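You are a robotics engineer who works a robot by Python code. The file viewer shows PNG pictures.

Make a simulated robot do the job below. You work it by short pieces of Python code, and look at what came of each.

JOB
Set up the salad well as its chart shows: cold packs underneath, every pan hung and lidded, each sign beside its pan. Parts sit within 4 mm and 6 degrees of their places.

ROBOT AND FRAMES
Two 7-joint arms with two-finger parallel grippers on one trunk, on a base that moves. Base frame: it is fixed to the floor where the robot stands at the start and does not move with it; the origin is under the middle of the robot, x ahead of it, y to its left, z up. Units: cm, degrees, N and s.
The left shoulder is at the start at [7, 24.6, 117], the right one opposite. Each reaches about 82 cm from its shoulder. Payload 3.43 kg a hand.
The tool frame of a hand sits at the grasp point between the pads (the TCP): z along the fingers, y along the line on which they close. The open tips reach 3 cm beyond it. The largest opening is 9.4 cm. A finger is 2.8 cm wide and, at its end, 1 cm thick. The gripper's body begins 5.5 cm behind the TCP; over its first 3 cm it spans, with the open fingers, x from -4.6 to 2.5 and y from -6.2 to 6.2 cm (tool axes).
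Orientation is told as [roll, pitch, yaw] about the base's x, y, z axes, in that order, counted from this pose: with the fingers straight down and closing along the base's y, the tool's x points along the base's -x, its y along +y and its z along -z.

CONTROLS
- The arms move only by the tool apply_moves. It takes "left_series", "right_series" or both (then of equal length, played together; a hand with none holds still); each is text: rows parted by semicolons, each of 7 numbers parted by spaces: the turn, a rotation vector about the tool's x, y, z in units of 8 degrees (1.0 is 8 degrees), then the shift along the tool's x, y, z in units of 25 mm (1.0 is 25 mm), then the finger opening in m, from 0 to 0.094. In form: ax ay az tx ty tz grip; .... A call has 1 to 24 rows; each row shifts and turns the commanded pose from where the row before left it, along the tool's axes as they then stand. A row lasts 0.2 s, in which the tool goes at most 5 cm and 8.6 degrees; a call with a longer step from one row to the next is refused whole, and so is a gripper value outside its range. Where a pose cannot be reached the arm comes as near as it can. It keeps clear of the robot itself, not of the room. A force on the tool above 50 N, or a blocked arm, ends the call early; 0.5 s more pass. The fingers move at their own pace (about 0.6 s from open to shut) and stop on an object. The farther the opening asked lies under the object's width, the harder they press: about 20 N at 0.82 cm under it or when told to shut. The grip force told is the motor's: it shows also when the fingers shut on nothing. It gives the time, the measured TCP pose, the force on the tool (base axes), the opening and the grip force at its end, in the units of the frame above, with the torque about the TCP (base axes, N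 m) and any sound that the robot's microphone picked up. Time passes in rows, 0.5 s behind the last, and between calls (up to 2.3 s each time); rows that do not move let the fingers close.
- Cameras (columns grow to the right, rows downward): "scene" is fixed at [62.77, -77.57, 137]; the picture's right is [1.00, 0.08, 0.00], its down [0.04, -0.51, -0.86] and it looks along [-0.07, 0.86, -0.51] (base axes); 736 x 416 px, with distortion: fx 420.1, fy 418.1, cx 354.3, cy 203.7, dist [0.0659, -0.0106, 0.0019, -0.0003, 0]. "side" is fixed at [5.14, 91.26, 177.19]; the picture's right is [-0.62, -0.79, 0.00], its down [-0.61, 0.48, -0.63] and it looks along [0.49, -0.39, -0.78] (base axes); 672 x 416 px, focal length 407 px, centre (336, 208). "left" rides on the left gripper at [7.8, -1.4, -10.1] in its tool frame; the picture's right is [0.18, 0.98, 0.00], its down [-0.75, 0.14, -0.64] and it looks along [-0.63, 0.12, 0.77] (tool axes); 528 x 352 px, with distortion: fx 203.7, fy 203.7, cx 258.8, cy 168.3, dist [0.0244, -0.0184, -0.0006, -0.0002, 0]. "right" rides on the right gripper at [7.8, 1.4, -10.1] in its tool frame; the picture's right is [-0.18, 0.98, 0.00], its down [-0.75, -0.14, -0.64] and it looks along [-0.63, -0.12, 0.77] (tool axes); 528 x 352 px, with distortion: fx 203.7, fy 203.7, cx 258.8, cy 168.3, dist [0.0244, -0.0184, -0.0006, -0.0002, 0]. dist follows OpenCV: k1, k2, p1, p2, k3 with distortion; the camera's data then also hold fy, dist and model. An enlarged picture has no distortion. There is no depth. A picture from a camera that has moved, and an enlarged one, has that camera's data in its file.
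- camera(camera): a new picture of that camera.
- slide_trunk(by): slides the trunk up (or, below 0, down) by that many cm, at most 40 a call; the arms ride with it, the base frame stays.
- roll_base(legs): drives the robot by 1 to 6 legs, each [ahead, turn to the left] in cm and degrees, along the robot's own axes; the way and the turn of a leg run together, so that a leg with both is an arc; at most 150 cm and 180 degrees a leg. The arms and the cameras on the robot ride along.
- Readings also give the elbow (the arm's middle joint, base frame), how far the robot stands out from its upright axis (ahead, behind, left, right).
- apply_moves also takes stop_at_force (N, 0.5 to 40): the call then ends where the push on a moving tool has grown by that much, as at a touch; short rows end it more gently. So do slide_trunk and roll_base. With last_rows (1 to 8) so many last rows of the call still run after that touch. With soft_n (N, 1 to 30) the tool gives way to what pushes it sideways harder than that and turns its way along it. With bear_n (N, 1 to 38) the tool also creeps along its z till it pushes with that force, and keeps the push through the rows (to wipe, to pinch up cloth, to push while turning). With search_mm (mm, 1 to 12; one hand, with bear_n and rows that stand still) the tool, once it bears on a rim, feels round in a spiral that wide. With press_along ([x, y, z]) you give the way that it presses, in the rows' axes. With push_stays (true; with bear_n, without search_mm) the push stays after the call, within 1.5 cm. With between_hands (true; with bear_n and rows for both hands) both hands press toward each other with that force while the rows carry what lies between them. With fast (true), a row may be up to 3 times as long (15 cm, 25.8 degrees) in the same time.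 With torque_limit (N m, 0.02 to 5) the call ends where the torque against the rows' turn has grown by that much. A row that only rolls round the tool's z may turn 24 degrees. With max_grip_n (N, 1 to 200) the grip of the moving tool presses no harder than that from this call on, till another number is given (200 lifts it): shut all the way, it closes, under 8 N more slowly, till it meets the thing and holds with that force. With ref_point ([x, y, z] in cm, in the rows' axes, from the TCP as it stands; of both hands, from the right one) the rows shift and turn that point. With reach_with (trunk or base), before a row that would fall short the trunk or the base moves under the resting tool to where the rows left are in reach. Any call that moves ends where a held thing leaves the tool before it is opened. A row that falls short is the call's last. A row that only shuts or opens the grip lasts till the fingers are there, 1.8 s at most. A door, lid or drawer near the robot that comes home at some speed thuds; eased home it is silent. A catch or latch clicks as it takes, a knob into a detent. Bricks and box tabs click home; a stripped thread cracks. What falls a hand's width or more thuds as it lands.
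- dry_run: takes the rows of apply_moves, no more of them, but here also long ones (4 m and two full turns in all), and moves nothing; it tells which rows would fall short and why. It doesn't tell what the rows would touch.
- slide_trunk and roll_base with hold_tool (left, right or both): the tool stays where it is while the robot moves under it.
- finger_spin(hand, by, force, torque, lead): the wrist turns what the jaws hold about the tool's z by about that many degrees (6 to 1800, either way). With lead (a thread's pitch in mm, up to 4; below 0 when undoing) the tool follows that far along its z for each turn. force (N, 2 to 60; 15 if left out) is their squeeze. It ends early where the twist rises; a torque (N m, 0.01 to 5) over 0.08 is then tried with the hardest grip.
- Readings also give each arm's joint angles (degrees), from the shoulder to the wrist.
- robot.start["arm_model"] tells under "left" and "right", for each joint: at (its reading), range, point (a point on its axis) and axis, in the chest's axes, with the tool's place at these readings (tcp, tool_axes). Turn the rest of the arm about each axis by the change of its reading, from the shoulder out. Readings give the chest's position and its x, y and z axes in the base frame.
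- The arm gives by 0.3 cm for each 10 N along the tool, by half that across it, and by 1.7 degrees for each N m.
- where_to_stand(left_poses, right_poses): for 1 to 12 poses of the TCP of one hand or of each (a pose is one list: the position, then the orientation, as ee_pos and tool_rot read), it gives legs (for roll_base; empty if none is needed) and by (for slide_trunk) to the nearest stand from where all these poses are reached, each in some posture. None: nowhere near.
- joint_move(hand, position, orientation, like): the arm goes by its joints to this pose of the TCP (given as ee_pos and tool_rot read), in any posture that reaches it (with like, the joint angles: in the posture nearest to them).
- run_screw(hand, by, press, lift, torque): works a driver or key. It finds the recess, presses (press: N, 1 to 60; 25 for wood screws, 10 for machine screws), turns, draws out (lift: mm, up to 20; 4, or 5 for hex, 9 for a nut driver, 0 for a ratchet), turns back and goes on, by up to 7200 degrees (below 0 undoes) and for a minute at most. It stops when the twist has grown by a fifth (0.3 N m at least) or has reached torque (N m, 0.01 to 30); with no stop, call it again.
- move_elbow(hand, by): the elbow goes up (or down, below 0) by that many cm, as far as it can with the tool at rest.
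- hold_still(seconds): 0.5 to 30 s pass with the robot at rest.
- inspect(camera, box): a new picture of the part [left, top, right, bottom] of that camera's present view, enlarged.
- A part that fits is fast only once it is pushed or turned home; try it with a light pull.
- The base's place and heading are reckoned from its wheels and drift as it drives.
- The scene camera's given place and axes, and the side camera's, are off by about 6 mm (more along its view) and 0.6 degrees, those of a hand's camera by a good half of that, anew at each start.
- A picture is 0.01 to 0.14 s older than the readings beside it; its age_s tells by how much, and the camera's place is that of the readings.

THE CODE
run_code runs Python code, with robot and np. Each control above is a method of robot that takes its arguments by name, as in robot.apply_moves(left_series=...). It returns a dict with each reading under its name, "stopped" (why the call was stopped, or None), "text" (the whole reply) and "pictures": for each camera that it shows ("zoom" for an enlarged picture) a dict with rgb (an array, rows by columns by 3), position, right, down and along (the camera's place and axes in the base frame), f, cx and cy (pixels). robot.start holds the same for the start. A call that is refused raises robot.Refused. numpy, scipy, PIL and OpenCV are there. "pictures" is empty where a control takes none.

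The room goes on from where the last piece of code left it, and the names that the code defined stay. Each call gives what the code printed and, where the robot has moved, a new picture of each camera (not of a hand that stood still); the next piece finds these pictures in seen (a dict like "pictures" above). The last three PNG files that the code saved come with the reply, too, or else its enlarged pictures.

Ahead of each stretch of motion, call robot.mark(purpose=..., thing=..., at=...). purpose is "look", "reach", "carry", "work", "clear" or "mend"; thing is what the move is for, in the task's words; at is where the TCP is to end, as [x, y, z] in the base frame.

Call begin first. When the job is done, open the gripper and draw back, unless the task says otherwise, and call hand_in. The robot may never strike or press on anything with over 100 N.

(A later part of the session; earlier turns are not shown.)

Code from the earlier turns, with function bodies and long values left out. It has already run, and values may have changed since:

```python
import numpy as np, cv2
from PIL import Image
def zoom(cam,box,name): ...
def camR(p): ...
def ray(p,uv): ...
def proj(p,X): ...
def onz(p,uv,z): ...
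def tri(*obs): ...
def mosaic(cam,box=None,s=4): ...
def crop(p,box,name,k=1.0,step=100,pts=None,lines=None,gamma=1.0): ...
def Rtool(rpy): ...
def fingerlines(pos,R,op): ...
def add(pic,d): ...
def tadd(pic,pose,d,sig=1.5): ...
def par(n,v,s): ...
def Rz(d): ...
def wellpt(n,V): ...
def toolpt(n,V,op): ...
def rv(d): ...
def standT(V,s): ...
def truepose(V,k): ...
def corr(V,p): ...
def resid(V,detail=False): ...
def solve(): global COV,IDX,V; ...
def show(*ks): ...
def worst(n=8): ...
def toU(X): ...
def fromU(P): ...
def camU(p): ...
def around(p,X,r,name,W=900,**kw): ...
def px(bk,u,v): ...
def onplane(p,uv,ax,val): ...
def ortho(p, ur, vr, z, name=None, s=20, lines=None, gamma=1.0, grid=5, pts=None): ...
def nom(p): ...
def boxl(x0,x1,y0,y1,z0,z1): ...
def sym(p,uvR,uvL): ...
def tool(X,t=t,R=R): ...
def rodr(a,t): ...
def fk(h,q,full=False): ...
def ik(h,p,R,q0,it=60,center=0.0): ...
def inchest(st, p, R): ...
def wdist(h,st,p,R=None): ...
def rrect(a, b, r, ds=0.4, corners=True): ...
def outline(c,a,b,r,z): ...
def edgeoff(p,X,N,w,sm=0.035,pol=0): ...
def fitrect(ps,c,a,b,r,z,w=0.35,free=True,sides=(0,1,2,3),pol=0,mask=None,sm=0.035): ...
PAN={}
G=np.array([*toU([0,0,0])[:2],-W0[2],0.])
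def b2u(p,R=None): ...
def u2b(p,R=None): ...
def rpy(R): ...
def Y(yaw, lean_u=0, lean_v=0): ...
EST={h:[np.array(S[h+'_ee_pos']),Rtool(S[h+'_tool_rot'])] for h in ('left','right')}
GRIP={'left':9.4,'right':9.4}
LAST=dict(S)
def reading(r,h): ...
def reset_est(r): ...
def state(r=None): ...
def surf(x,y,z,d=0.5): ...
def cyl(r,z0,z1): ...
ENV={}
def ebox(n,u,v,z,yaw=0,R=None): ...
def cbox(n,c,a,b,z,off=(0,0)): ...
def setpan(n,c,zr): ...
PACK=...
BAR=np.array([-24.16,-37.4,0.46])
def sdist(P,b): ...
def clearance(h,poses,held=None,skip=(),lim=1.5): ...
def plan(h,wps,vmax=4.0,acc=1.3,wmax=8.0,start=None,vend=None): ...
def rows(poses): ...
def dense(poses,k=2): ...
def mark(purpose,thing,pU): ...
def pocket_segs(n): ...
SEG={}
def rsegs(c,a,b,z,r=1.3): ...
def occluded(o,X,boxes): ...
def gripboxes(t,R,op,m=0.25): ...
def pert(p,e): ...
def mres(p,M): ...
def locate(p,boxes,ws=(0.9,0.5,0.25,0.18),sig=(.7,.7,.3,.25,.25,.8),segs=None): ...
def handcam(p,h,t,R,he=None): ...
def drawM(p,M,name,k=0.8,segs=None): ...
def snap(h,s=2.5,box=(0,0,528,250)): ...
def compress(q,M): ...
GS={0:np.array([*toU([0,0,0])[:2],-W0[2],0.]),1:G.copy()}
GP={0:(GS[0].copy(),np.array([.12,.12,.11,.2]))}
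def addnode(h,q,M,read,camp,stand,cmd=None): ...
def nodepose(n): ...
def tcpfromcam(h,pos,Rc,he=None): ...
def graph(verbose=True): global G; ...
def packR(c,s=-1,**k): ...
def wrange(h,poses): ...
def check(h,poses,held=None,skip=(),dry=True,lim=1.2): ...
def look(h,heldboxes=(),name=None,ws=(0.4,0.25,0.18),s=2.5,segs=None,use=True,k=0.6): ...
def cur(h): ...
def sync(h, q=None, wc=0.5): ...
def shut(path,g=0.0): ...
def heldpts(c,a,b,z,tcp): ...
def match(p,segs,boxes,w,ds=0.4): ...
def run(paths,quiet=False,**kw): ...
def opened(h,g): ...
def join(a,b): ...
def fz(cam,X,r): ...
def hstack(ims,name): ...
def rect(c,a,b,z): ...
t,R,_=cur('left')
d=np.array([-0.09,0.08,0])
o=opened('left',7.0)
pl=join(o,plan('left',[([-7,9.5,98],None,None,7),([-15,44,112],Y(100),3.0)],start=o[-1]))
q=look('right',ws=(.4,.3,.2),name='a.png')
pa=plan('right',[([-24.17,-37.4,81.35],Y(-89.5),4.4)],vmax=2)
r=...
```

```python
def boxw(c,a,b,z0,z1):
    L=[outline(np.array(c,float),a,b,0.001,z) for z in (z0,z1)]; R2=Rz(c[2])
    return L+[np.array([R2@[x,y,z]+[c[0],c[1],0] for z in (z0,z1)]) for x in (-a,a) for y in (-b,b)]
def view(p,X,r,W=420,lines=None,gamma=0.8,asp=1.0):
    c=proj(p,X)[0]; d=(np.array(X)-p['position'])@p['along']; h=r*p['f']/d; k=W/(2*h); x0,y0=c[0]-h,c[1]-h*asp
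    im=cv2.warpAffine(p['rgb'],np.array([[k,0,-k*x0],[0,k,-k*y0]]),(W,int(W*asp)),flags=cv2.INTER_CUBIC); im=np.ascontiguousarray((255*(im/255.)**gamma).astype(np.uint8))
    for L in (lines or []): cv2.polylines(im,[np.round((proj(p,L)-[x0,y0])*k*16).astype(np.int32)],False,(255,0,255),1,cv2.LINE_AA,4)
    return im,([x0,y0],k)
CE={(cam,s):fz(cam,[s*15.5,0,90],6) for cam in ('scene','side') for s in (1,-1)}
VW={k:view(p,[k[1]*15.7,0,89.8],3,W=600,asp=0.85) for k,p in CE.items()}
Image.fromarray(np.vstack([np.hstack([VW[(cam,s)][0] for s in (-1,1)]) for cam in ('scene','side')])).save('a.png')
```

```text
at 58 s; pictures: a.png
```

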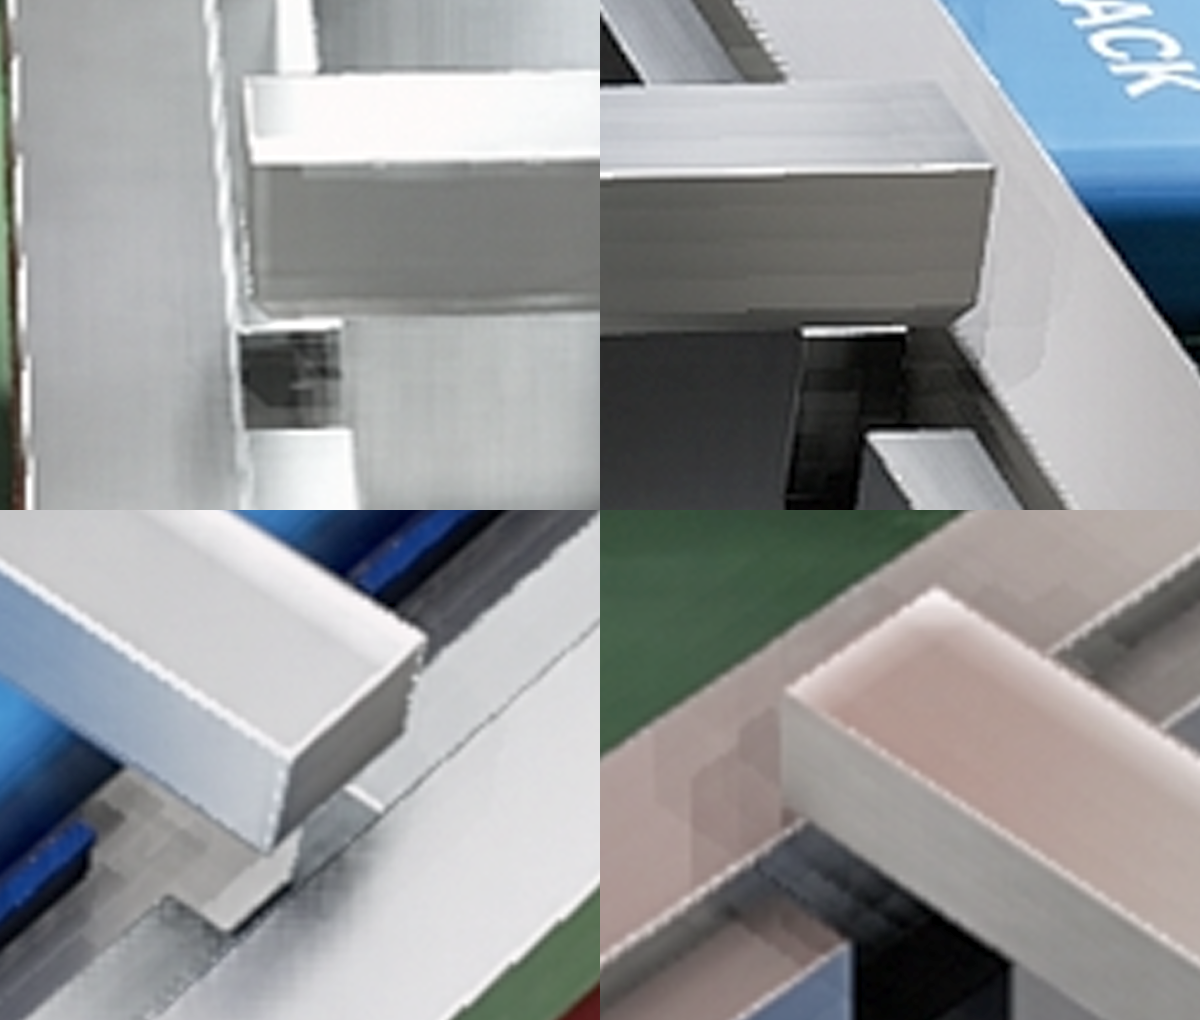

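```python
def T2v(s,a,b):
    a=(a[0]-(600 if s>0 else 0),a[1]); b=(b[0]-(600 if s>0 else 0),b[1]-510)
    return tri((CE[('scene',s)],px(VW[('scene',s)][1],*a)),(CE[('side',s)],px(VW[('side',s)][1],*b)))
print('front L',T2v(-1,(245,75),(288,759)),'front R',T2v(-1,(250,162),(427,635)))
print('back L',T2v(1,(942,80),(789,692)),'back R',T2v(1,(995,168),(934,589)))
print('slot front L',T2v(-1,(341,326),(166,896)),'slot back L',T2v(1,(802,333),(851,942)))
```

```text
front L (array([-16.19,   1.19,  91.25]), [0.0, 0.0]) front R (array([-16.2 ,  -1.05,  91.28]), [0.01, 0.01])
back L (array([16.2 ,  1.1 , 91.18]), [0.04, 0.04]) back R (array([16.21, -1.  , 91.16]), [0.0, 0.0])
slot front L (array([-15.25,   1.27,  88.44]), [0.02, 0.02]) slot back L (array([15.21,  1.18, 88.46]), [0.04, 0.04])
at 58 s; pictures: none, as the robot has not moved
```

```python
t,R,_=cur('right'); d=np.array([0,-0.05,0]); z0=t[2]
pa=plan('right',[(t+d+[0,0,-0.4],None,None,0.1),(t+d+[0,0,-3.1],None,None)],vmax=0.5,acc=0.35)
r=run({'right':pa},stop_at_force=4); print('went down',z0-cur('right')[0][2])
```

```text
right U [-0.02  0.05 89.89] [-0.3  0.3  0.1] read-cmd [-0.02  0.1  -0.  ] [-0.3  0.3  0.1] F [-0.7 -0.3 -2.9] T [-0.   -0.01  0.01] op 2.17 20.1 q [97, 20, 54, 82, 84, 68, -137] chest 124.83
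  | stopped in row 8 (right hand): the force on the tool changed by as much as was asked; the commanded pose now lies on the row's line, as far along as the tool got
went down 3.0052208966161658
at 60 s; pictures: scene, right, side
```

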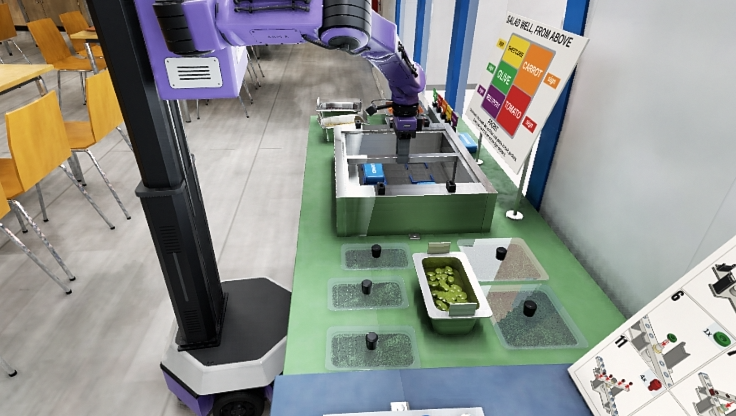

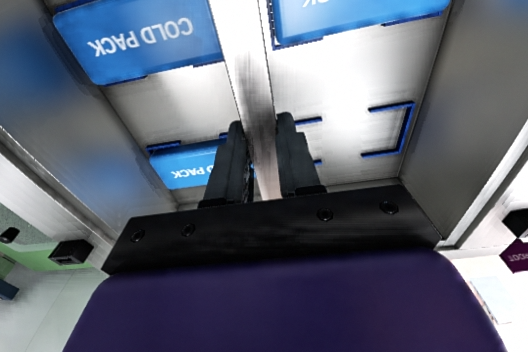

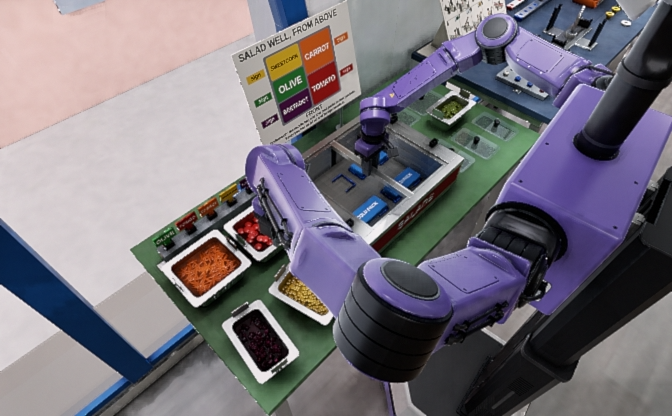

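```python
EST['right']=list(u2b([-0.02,0.02,89.92],Y(0.1)@np.eye(3))); EST['right'][1]=reading(LAST,'right')[1]
cbox('bar',(0,0,90),1.1,16.2,(86.7,88.4))
o=opened('right',4.2)
mark('clear','middle bar',[-9,-23,112])
pr=join(o,plan('right',[([0,0,100],None,None,6),([-9,-23,112],Y(10),2.0)],start=o[-1]))
if check('right',pr):
    r=run({'right':pr})
    mark('reach','fourth cold pack',[7.9,27.5,99])
    r=robot.roll_base(legs=[[12,-20]]); reset_est(r); print(r['stopped'])
    r=robot.slide_trunk(by=-12.5); reset_est(r); print(r['stopped']); state()
```

```text
right 14 rows; wrist (np.float64(36.5), np.float64(51.1)) clearance: [('fing/bar', -0.81, 0.0)]
  dry: every row is in reach
right U [ -8.91 -22.92 111.75] [-0.  -0.9  9.1] read-cmd [ 0.09  0.08 -0.25] [ 0.1 -0.9 -0.9] F [-0.2  1.  -0.5] T [0.01 0.02 0.  ] op 2.07 0.0 q [165, 55, 14, 121, 94, 83, -173] chest 124.8
None
None
  left U [ 7.44 28.21 99.75] [-0.3  0.2 81. ] F [-0.36 -0.46 -0.8 ] T [ 0.01 -0.01  0.02] op 2.97 0.0 q [170.1, 55.6, 6.8, 118.3, 94.7, 83.4, -80.7]
  right U [ -8.63 -36.95  99.39] [ -0.2  -0.7 -10.5] F [-0.76 -0.4   0.4 ] T [ 0.03 -0.01  0.02] op 2.07 0.2 q [164.9, 55.0, 13.8, 120.6, 93.8, 82.7, -172.2]
  base U [-42.34   4.19] -14.1 chest z 112.44
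at 69 s; pictures: scene, right, left, side
```

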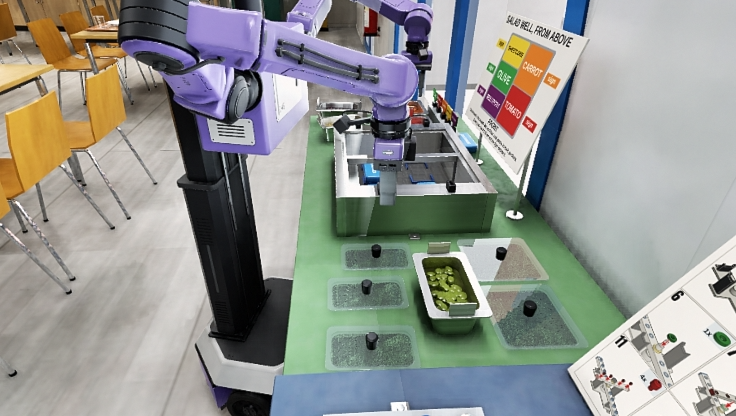

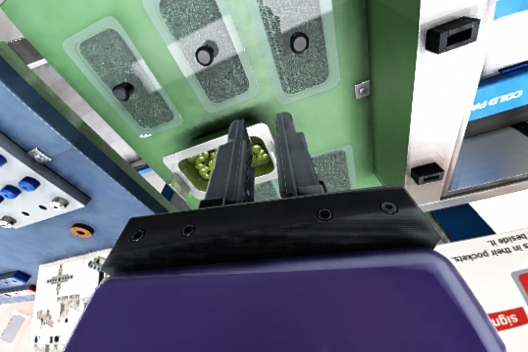

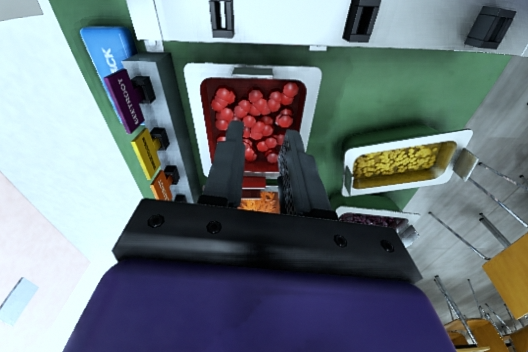

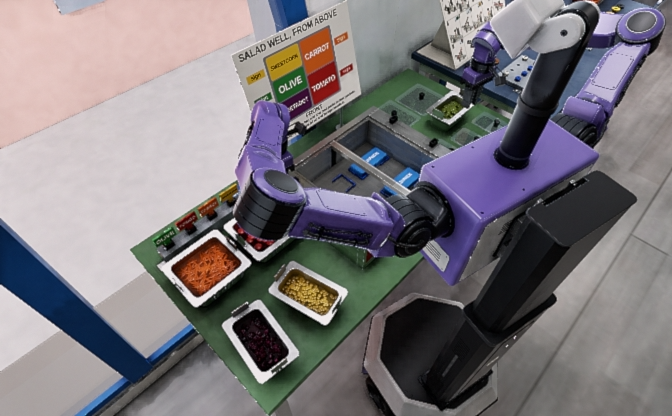

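```python
STAND=2; GS[2]=G.copy(); GP[2]=(G.copy(),np.array([1.5,1.5,1.5,.3]))
SEG['rack']=('edge',[([20.02,26.3,83.5],[20.02,59.7,83.5]),([20.3,26.03,83.5],[23.7,26.03,83.5])])
def relocate(h,name,ws=(0.9,0.5,0.25,0.18)):
    camp=robot.camera(camera=h)['pictures'][h]; p=snap(h); t,R=b2u(*p['read'])
    q,M=locate(p,list(ENV.values())+gripboxes(t,R,p['op'],.5),ws=ws); addnode(h,q,M,p['read'],camp,STAND,p['cmd']); drawM(q,M,name,0.7); q['tcpU']=tcpfromcam(h,q['position'],camR(q)); return q
ql=relocate('left','a.png'); qr=relocate('right','b.png'); graph(); state(); print(ql['tcpU'][0],qr['tcpU'][0])
_=ortho(ql,[18,36],[18,40],80.4,'c.png',s=32,grid=1,lines=[outline(PACK['P4'],2.72,6.35,.6,0)])
```

```text
locate: n 450 inl 0.85 shift [ 0.04 -0.04 -0.11  0.19 -0.07 -0.03]
 locate: n 117 inl 0.94 shift [-0.21  0.16  0.06 -0.4   0.03 -0.49]
 graph cost 22.2 nodes 12 G [-70.55 -19.24  -7.7    0.03] HE [ 0.47 -0.39 -0.18 -0.08 -0.21 -0.12] [-0.1  -0.22 -0.04  0.3  -0.22  0.34] sd [0.04 0.02 0.1 ] [0.04 0.02 0.1 ] last noise [ 0.01 -0.01  0.07 -0.13  0.06 -0.06]
  left U [ 7.49 28.18 99.77] [-0.3  0.2 80.8] F [-0.36 -0.46 -0.8 ] T [ 0.01 -0.01  0.02] op 2.97 0.0 q [170.1, 55.6, 6.8, 118.3, 94.7, 83.4, -80.7]
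  right U [ -8.78 -36.93  99.41] [ -0.2  -0.7 -10.7] F [-0.76 -0.4   0.4 ] T [ 0.03 -0.01  0.02] op 2.07 0.2 q [164.9, 55.0, 13.8, 120.6, 93.8, 82.7, -172.2]
  base U [-42.37   4.31] -14.3 chest z 112.44
[ 7.5  28.21 99.67] [ -8.87 -36.93  99.46]
at 69 s; pictures: a.png, b.png, c.png
```

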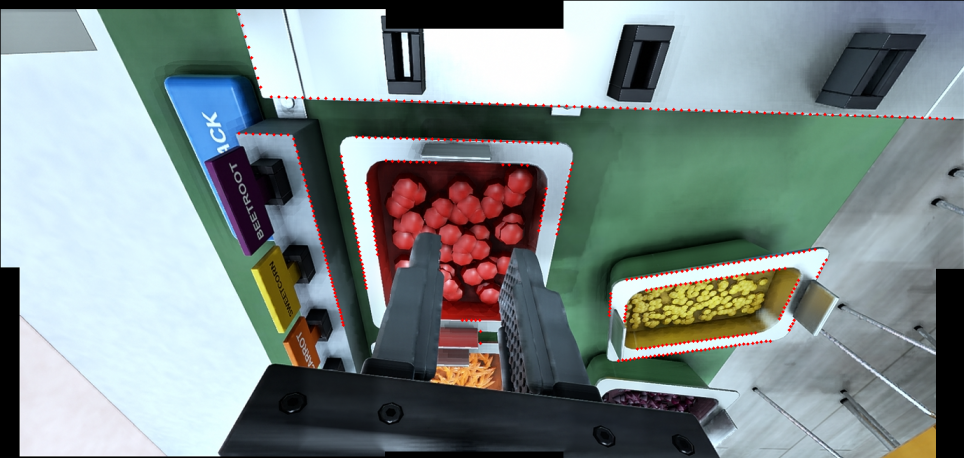

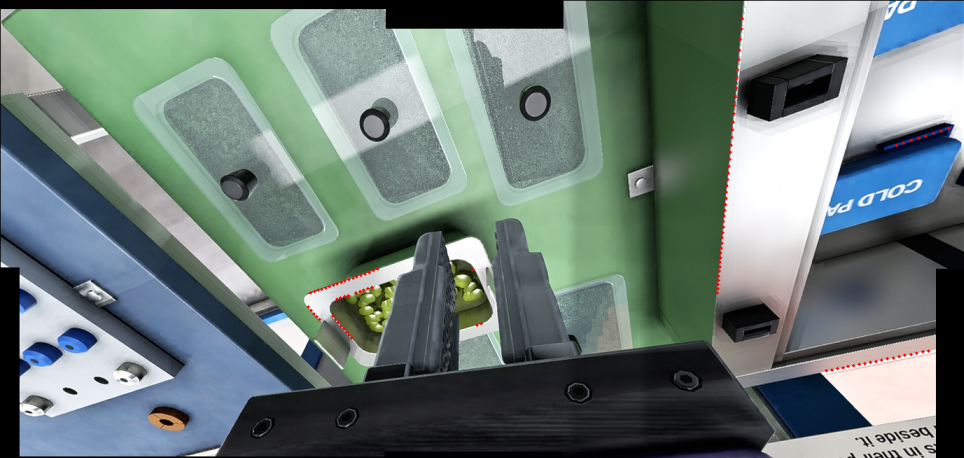

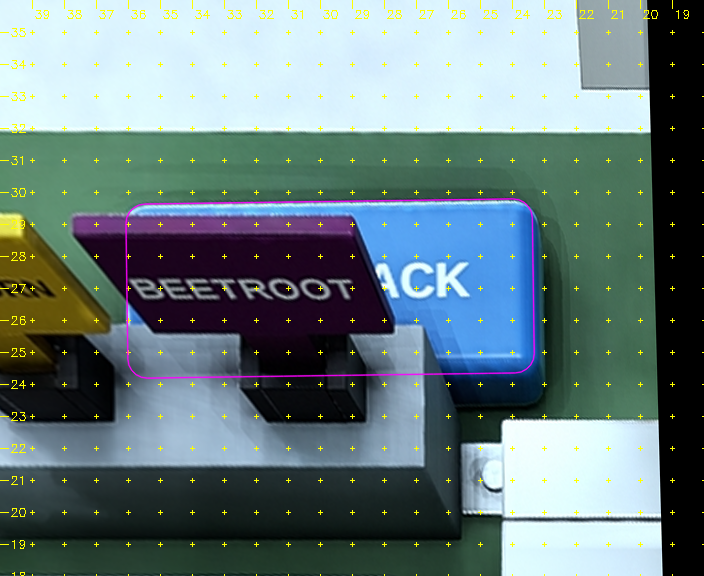

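```python
sync('left',ql)
pa=plan('left',[([20,34.5,97],Y(88),0.5,5),([28.1,33.5,95],Y(90),0,3),([28.1,31.5,87],None,0,2),([28.1,31.5,83.9],None,0)])
check('left',pa,lim=2.0,dry=False)
pb=plan('left',[([30.3,33,83.6],None,0)],start=pa[-1],vmax=0.5); check('left',pb,lim=2,dry=False)
print(robot.dry_run(left_series=rows(join(pa,pb)[:25]))['text'])
```

```text
left 12 rows; wrist (np.float64(37.3), np.float64(58.5)) clearance: [('fing/P4', 0.3, 12.0), ('rail/sign_beet', 0.65, 12.0), ('rail/sign_sweet', 0.65, 12.0)]
left 6 rows; wrist (np.float64(58.5), np.float64(60.8)) clearance: [('fing/P4', 0.0, 6.0), ('rail/sign_beet', 0.65, 0.0), ('rail/sign_sweet', 0.65, 0.0)]
every row is in reach
at 69 s; pictures: scene, side
```

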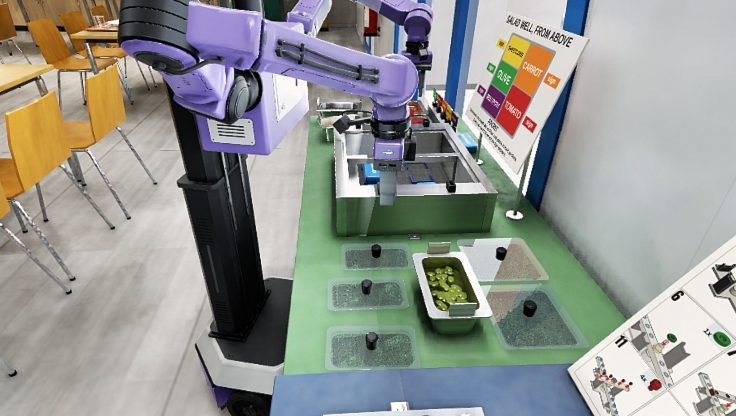

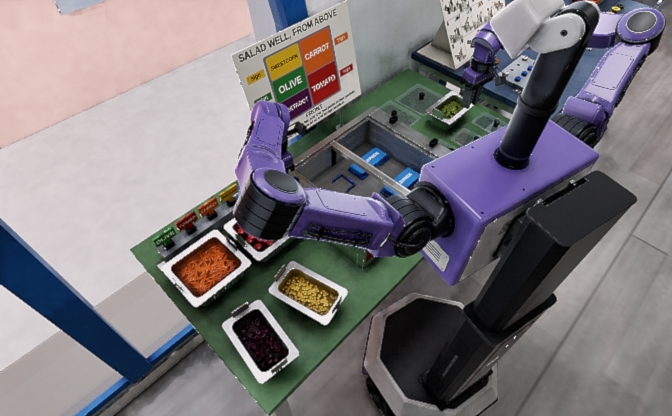

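```python
mark('reach','fourth cold pack',[28.1,31.5,83.6])
pa=plan('left',[([20,34.5,97],Y(88),0.5,5),([28.1,33.5,95],Y(90),0,3),([28.1,31.5,87.5],None,0,2),([28.1,31.5,84.5],None,0)],vmax=3)
r=run({'left':pa})
a=fz('scene',[26,31,87],12); t,R,g=cur('left')
def toolbox(t,R,x,y,z): return [L@R.T+t for L in boxl(*x,*y,*z)]
im,_=view(a,[26,31,87],9,W=700,lines=toolbox(t,R,(-2.5,2.5),(-4.85,4.85),(-7.5,-5.5))+toolbox(t,R,(-1.4,1.4),(-1,1),(0,3)),asp=0.8); Image.fromarray(im).save('a.png')
```

```text
left U [28.01 31.62 84.29] [-0.1  0.  89.8] read-cmd [-0.09  0.12 -0.21] [-0.  -0.1 -0.2] F [-0.2  0.7  0. ] T [0. 0. 0.] op 0.0 14.7 q [106, 37, 32, 54, 112, 74, -98] chest 112.44
at 72 s; pictures: scene, left, side, a.png
```

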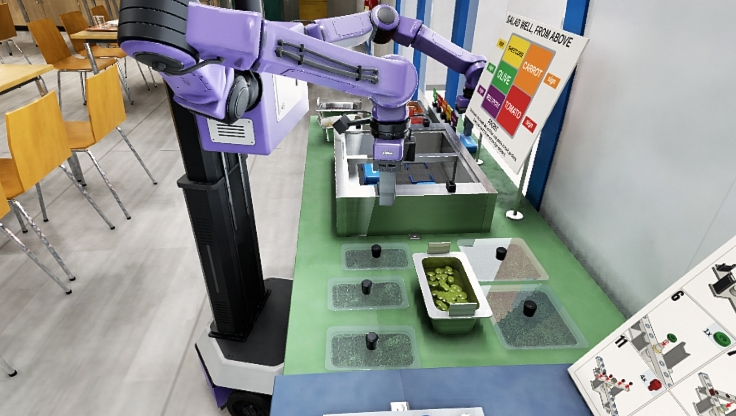

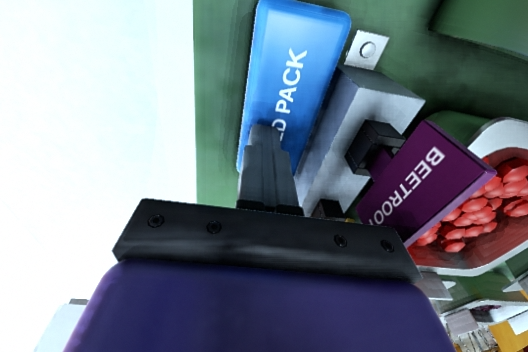

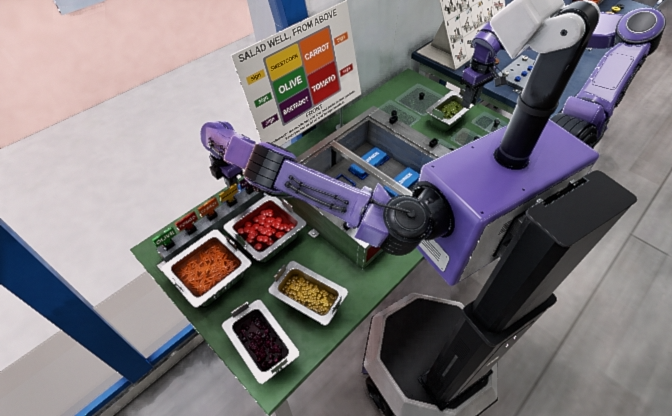

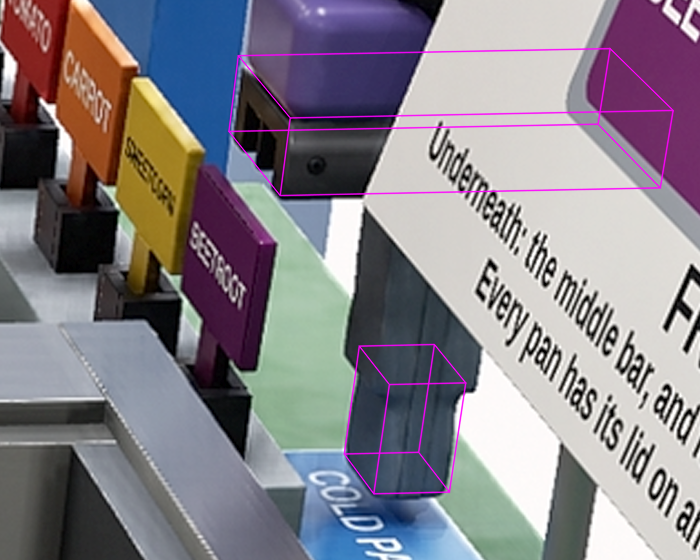

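```python
t,R,g=cur('left'); mark('work','fourth cold pack',[30.35,32.8,83.6])
p1=t+[0,0,-0.65]
pa=[(t,R,0),(t+[0,0,-.35],R,0),(p1,R,0)]+[(p1,R,0)]*3
pa=join(pa,plan('left',[(p1+[2.25,1.3,0],None,0)],start=pa[-1],vmax=0.4,acc=0.25))
r=run({'left':pa},bear_n=9); reset_est(r)
q=look('left',ws=(.4,.3,.2),use=False)
_=ortho(q,[19,35],[20,40],80.4,'a.png',s=32,grid=1,lines=[outline(PACK['P4'],2.72,6.35,.6,0)])
```

```text
left U [30.09 32.76 83.76] [-0.1  0.1 89.9] read-cmd [-0.26 -0.04 -0.09] [-0.1 -0.1 -0.1] F [-3.4 -0.7  9. ] T [0.07 0.13 0.02] op 0.0 15.1 q [98, 33, 35, 39, 114, 79, -106] chest 112.29
 locate: n 23 inl 1.00 shift [ 0.16  0.07 -0.18  0.02 -0.04  0.  ]
 TCP by camera [30.25 32.84 83.59] [-0.14  0.08 89.9 ] | read [30.09 32.76 83.76] | camread [ -8.94 -37.05  99.34] | cmd [30.09 32.76 83.76] [-0.1  0.1 89.9]
at 75 s; pictures: scene, left, side, a.png
```

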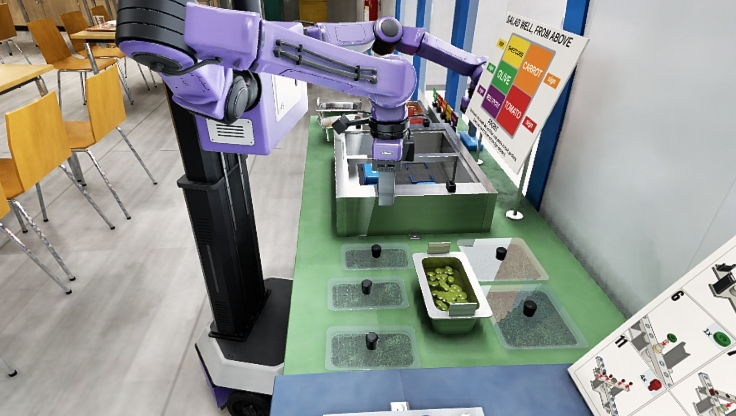

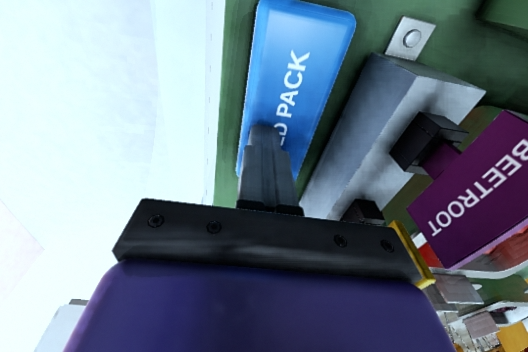

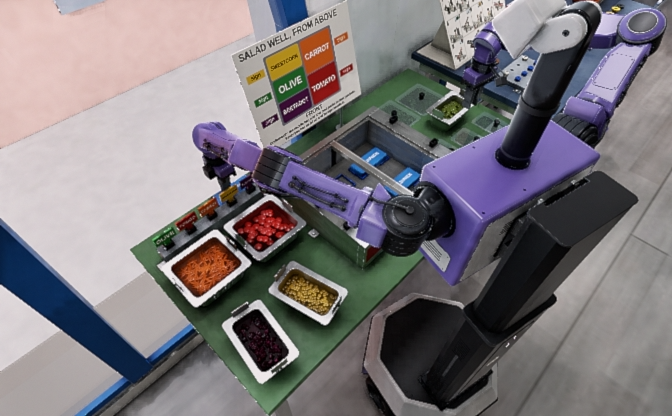

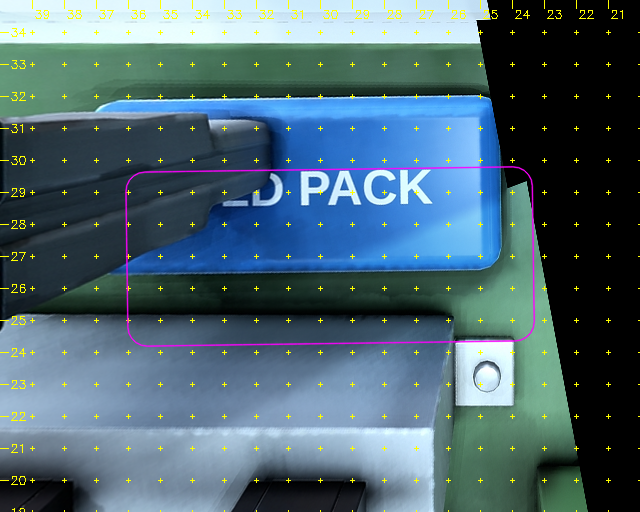

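```python
PACK['P4']=c=np.array([29.23,30.95,0.7]); cbox('P4',c,2.75,6.38,(78,80.6))
EST['left']=list(u2b([30.25,32.82,83.5],b2u(*reading(LAST,'left'))[1])); GRIP['left']=0
mark('reach','fourth cold pack',[29.25,31.6,81.6])
pa=plan('left',[([30.2,32.75,84.5],None,0.5,0.4),([29.25,31.6,84.3],packR(c,1),6.5)],vmax=0.9,acc=0.6); check('left',pa,dry=False)
r=run({'left':pa})
q=look('left',ws=(.4,.3,.2),use=False)
_=ortho(q,[22,35],[22,40],80.3,'a.png',s=32,grid=1,lines=[outline(c,2.72,6.35,.6,0)])
```

```text
left 5 rows; wrist (np.float64(59.7), np.float64(60.9)) clearance: [('fing/P4', -0.1, 0.0), ('fing/rack', 0.66, 5.0)]
left U [29.22 31.57 83.99] [-0.1 -0.1 91. ] read-cmd [-0.03 -0.03 -0.31] [ 0.1 -0.1  0.3] F [0.8 0.2 0.1] T [ 0.    0.03 -0.03] op 6.5 0.0 q [102, 35, 34, 47, 112, 77, -100] chest 112.42
 locate: n 19 inl 0.95 shift [ 0.14  0.12 -0.05  0.   -0.01 -0.04]
 TCP by camera [29.37 31.69 83.94] [-0.11 -0.1  90.96] | read [29.22 31.57 83.99] | camread [ -8.94 -37.05  99.34] | cmd [29.25 31.6  84.3 ] [ 0.   0.  90.7]
at 77 s; pictures: scene, left, side, a.png
```

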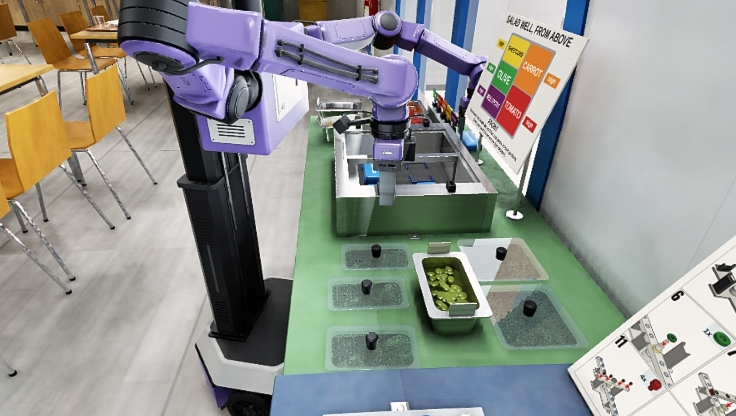

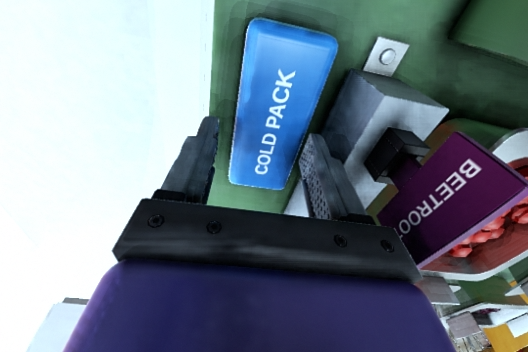

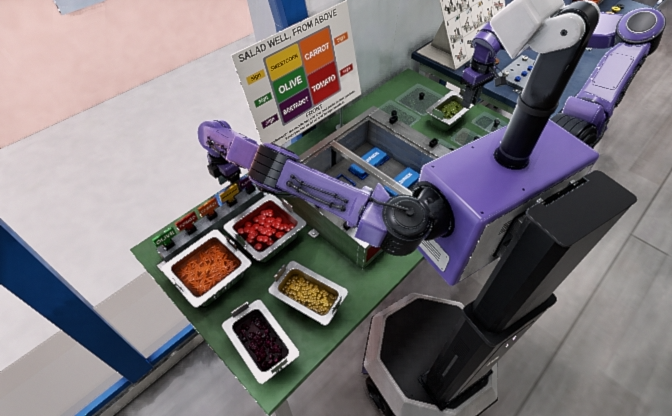

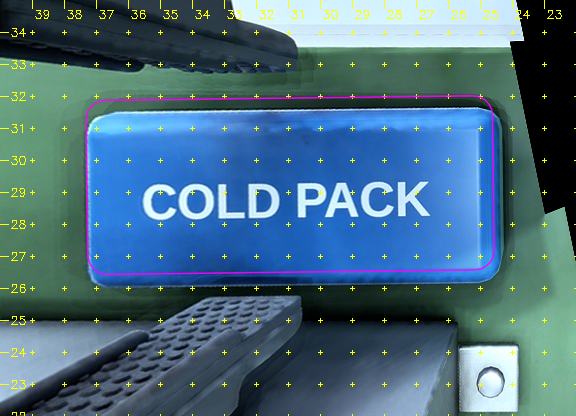

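```python
EST['left']=list(u2b([29.35,31.67,83.96],q['tcpU'][1]))
PACK['P4']=c=np.array([28.87,31.05,0.7]); cbox('P4',c,2.75,6.38,(78,80.6))
pa=plan('left',[([29.08,31.67,83.85],packR(c,1),6.5,0.1),([29.08,31.67,81.6],None,None)],vmax=0.5,acc=0.4); check('left',pa,dry=False)
r=run({'left':pa},stop_at_force=5)
if not r['stopped']:
    r=run({'left':opened('left',0)})
    if 5.0<r['left_opening']<5.9:
        c2=np.array([29.08,31.05,0.7]); held=heldpts(c2,2.75,6.38,(78.05,80.6),cur('left')); del ENV['P4']
        pb=plan('left',[([29.08,32.5,96],None,None,4),([17,33,96],Y(90),None,6),([7,9.1,97],None,None,4),([7,9.1,83.6],None,None)])
        check('left',pb,held,lim=1.6)
```

```text
left 7 rows; wrist (np.float64(59.6), np.float64(59.9)) clearance: [('fing/P4', 0.25, 1.5), ('fing/rack', 0.26, 2.0), ('fing/table', 0.56, 7.0)]
left U [28.97 31.7  81.78] [ 0.1  0.  90.5] read-cmd [-0.11  0.03  0.18] [-0.   0.1 -0.2] F [ 0.5  0.3 -0.4] T [0.02 0.01 0.01] op 6.5 0.0 q [99, 35, 35, 46, 113, 74, -100] chest 112.42
left U [28.93 31.68 81.78] [ 0.   0.1 90.5] read-cmd [-0.15  0.01  0.18] [-0.1 -0.  -0.2] F [-0.2  0.3  0.7] T [-0.05  0.02 -0.01] op 5.55 20.0 q [99, 35, 35, 46, 113, 74, -100] chest 112.42
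left 19 rows; wrist (np.float64(40.4), np.float64(59.9)) clearance: [('held/table', 0.01, 0.0), ('fing/table', 0.56, 0.0), ('held/bar', 1.0, 15.0), ('held/floor', 1.5, 19.0), ('rail/sign_sweet', 1.6, 1.5)]
  dry: every row is in reach
at 80 s; pictures: scene, left, side
```

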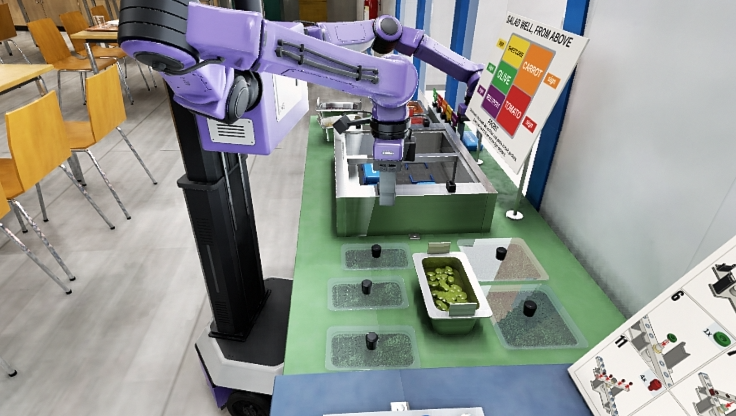

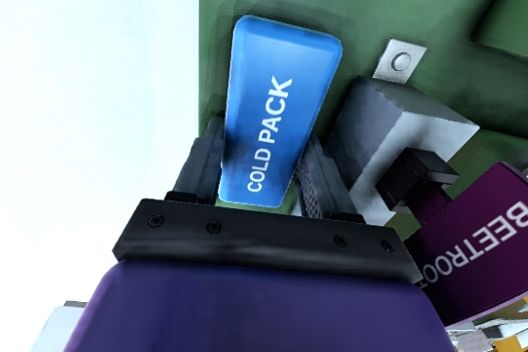

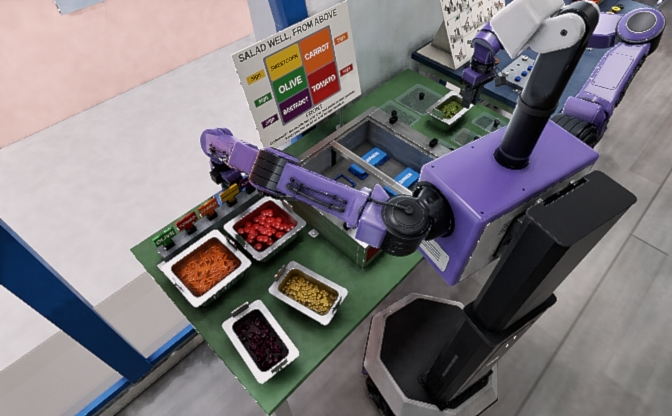

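```python
mark('carry','fourth cold pack',[7,9.1,82.1])
pb=plan('left',[([29.08,32.5,96.5],None,None,4),([17,33,97.5],Y(90),None,6),([7,9.3,98.5],None,None,4),([7,9.12,83.7],None,None)],vmax=3.6)
if check('left',pb,held,lim=1.6): r=run({'left':pb})
t,R,_=cur('left'); hb=[(t+[0,-0.6,-2.3],np.array([2.9,6.5,1.4]),np.eye(3))]
q=look('left',hb,ws=(.3,.2),use=False)
a=fz('scene',[7,8.5,81],12)
ct=np.array([7,8.48,0]); Lp=[rect(ct,2.93,6.63,79.3),rect(ct,3.23,6.93,79.3),rect((-7,8.48,0),3.23,6.93,79.3)]
zt=q['tcpU'][0][2]-1.0
hstack([ortho(q,[-11,11],[0,17],79.3,s=30,lines=Lp,grid=1),np.vstack([ortho(p,[2,12],[0,17],zt,s=33,lines=[outline(ct,2.6,6.25,.6,0)],grid=1) for p in (q,a)])],'a.png')
```

```text
left 21 rows; wrist (np.float64(40.3), np.float64(59.9)) clearance: [('held/table', 0.01, 0.0), ('fing/table', 0.56, 0.0), ('held/bar', 1.07, 18.0), ('held/ledgeL', 1.58, 17.0), ('rail/sign_sweet', 1.6, 1.5)]
  dry: every row is in reach
left U [ 6.95  9.07 83.94] [ 0.3  0.1 89.9] read-cmd [-0.05 -0.05  0.24] [-0.1  0.3 -0.1] F [-0.3 -0.3 -2.5] T [ 0.03 -0.01 -0.02] op 5.55 20.2 q [122, 28, 35, 109, 97, 57, -33] chest 112.18
 locate: n 16 inl 1.00 shift [-0.02  0.   -0.19 -0.    0.01  0.02]
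 TCP by camera [ 6.93  9.07 83.75] [ 0.31  0.1  89.92] | read [ 6.95  9.07 83.94] | camread [ -8.94 -37.05  99.34] | cmd [ 7.    9.12 83.7 ] [ 0.  0. 90.]
at 84 s; pictures: scene, left, side, a.png
```

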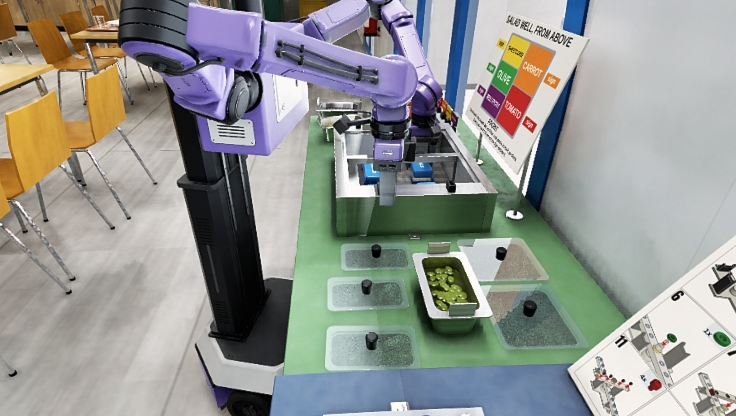

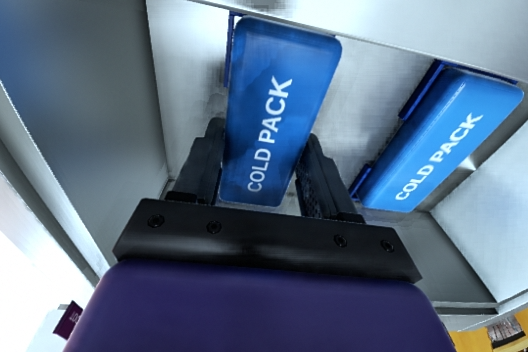

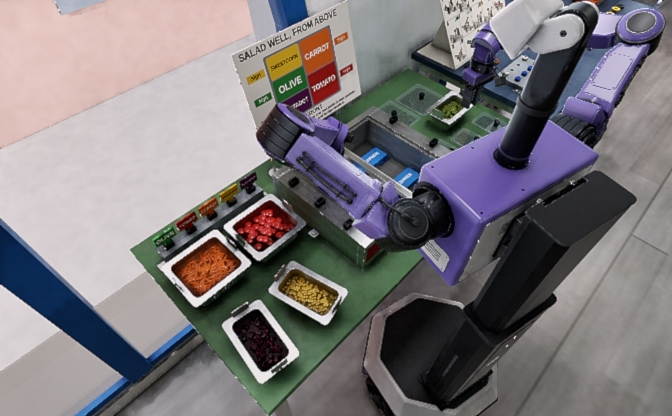

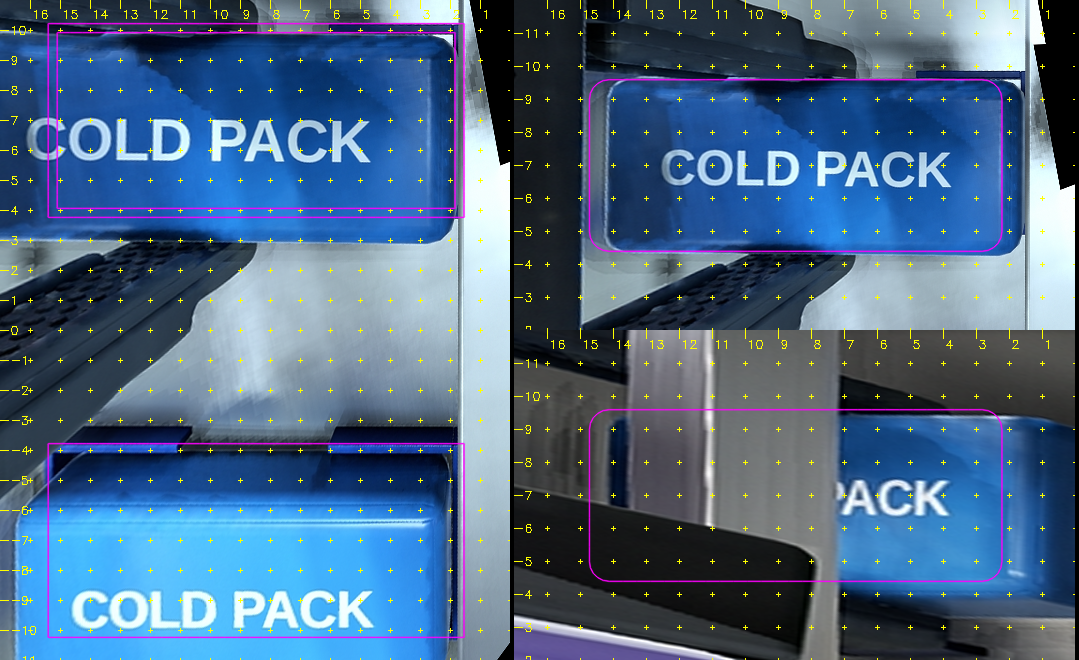

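```python
t,R,_=cur('left'); d=np.array([0.06,0.27,0]); R_=Rz(0.3)@R
pa=plan('left',[(t+d+[0,0,-0.35],R_,None,0.1),([*(t+d)[:2],81.75],None,None)],vmax=0.45,acc=0.35)
r=run({'left':pa},stop_at_force=4)
```

```text
left U [ 7.02  9.49 82.23] [ 0.3  0.1 89.8] read-cmd [-0.04  0.1   0.01] [-0.1  0.3 -0.5] F [ 0.5 -0.3 -1.9] T [ 0.05 -0.04 -0.01] op 5.55 20.3 q [120, 28, 35, 108, 95, 55, -32] chest 112.18
  | stopped in row 6 (left hand): the force on the tool changed by as much as was asked; the commanded pose now lies on the row's line, as far along as the tool got
at 86 s; pictures: scene, left, side
```

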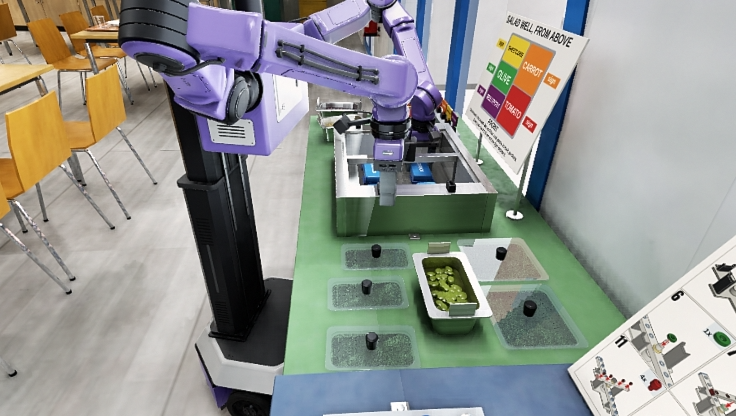

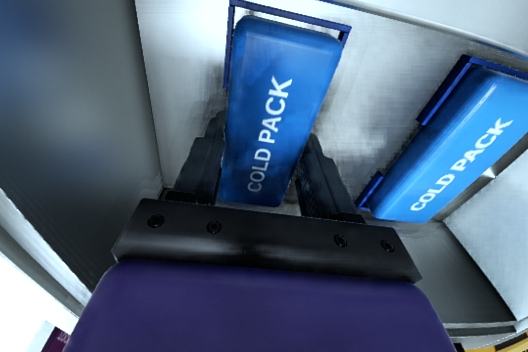

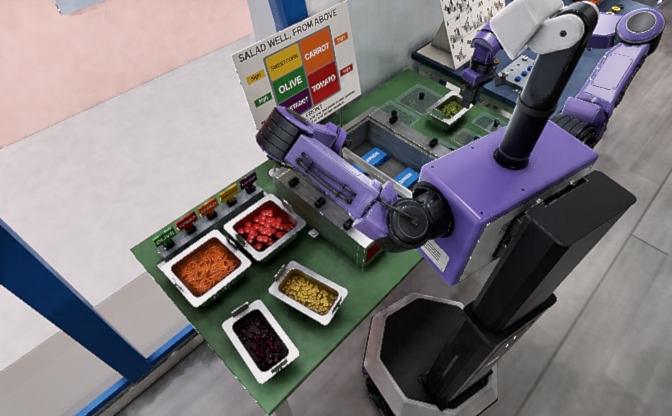

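```python
EST['left']=list(u2b([7.02,9.4,82.12],b2u(*reading(LAST,'left'))[1]))
cbox('P4',(7,8.48,0),2.75,6.38,(78.5,81.1))
def tabpos(c,s): return np.array([c[0],c[1],0])+Rz(c[2])@[0,s*8.37,0]
o=opened('left',7.0); c=PAN['sweet']; tp=tabpos(c,1); Rg=Y(c[2]+180)
mark('clear','fourth cold pack',[7,9.4,95])
pl=join(o,plan('left',[([7,9.4,98],None,None,4),([tp[0],tp[1],97],Rg,2.4,4),([tp[0],tp[1],87.85],None,2.2)],start=o[-1]))
if check('left',pl):
    mark('reach','sweetcorn pan',[tp[0],tp[1],87.85])
    r=run({'left':shut(pl)})
    a=fz('scene',[-15,40,86],14); b=fz('side',[-15,40,86],14); Image.fromarray(np.vstack([a['rgb'][:,32:704],b['rgb']])).save('a.png')
```

```text
left 19 rows; wrist (np.float64(27.1), np.float64(41.8)) clearance: [('fing/P4', -1.3, 0.0), ('fing/pan_sweet', 0.3, 19.0), ('fing/floor', 0.54, 1.0), ('fing/panb_sweet', 0.55, 19.0), ('fing/tab1_sweet', 0.95, 18.5), ('fing/table', 1.05, 1.0)]
  dry: every row is in reach
left U [-7.22 42.22 87.76] [  0.1   0.  103.6] read-cmd [-0.24  0.08 -0.09] [-0.   0.1  0.2] F [ 0.2 -0.2  0.9] T [ 0.05 -0.03 -0.03] op 0.31 19.3 q [125, 138, 57, 139, 20, 131, -104] chest 112.31
at 91 s; pictures: scene, left, side, a.png
```

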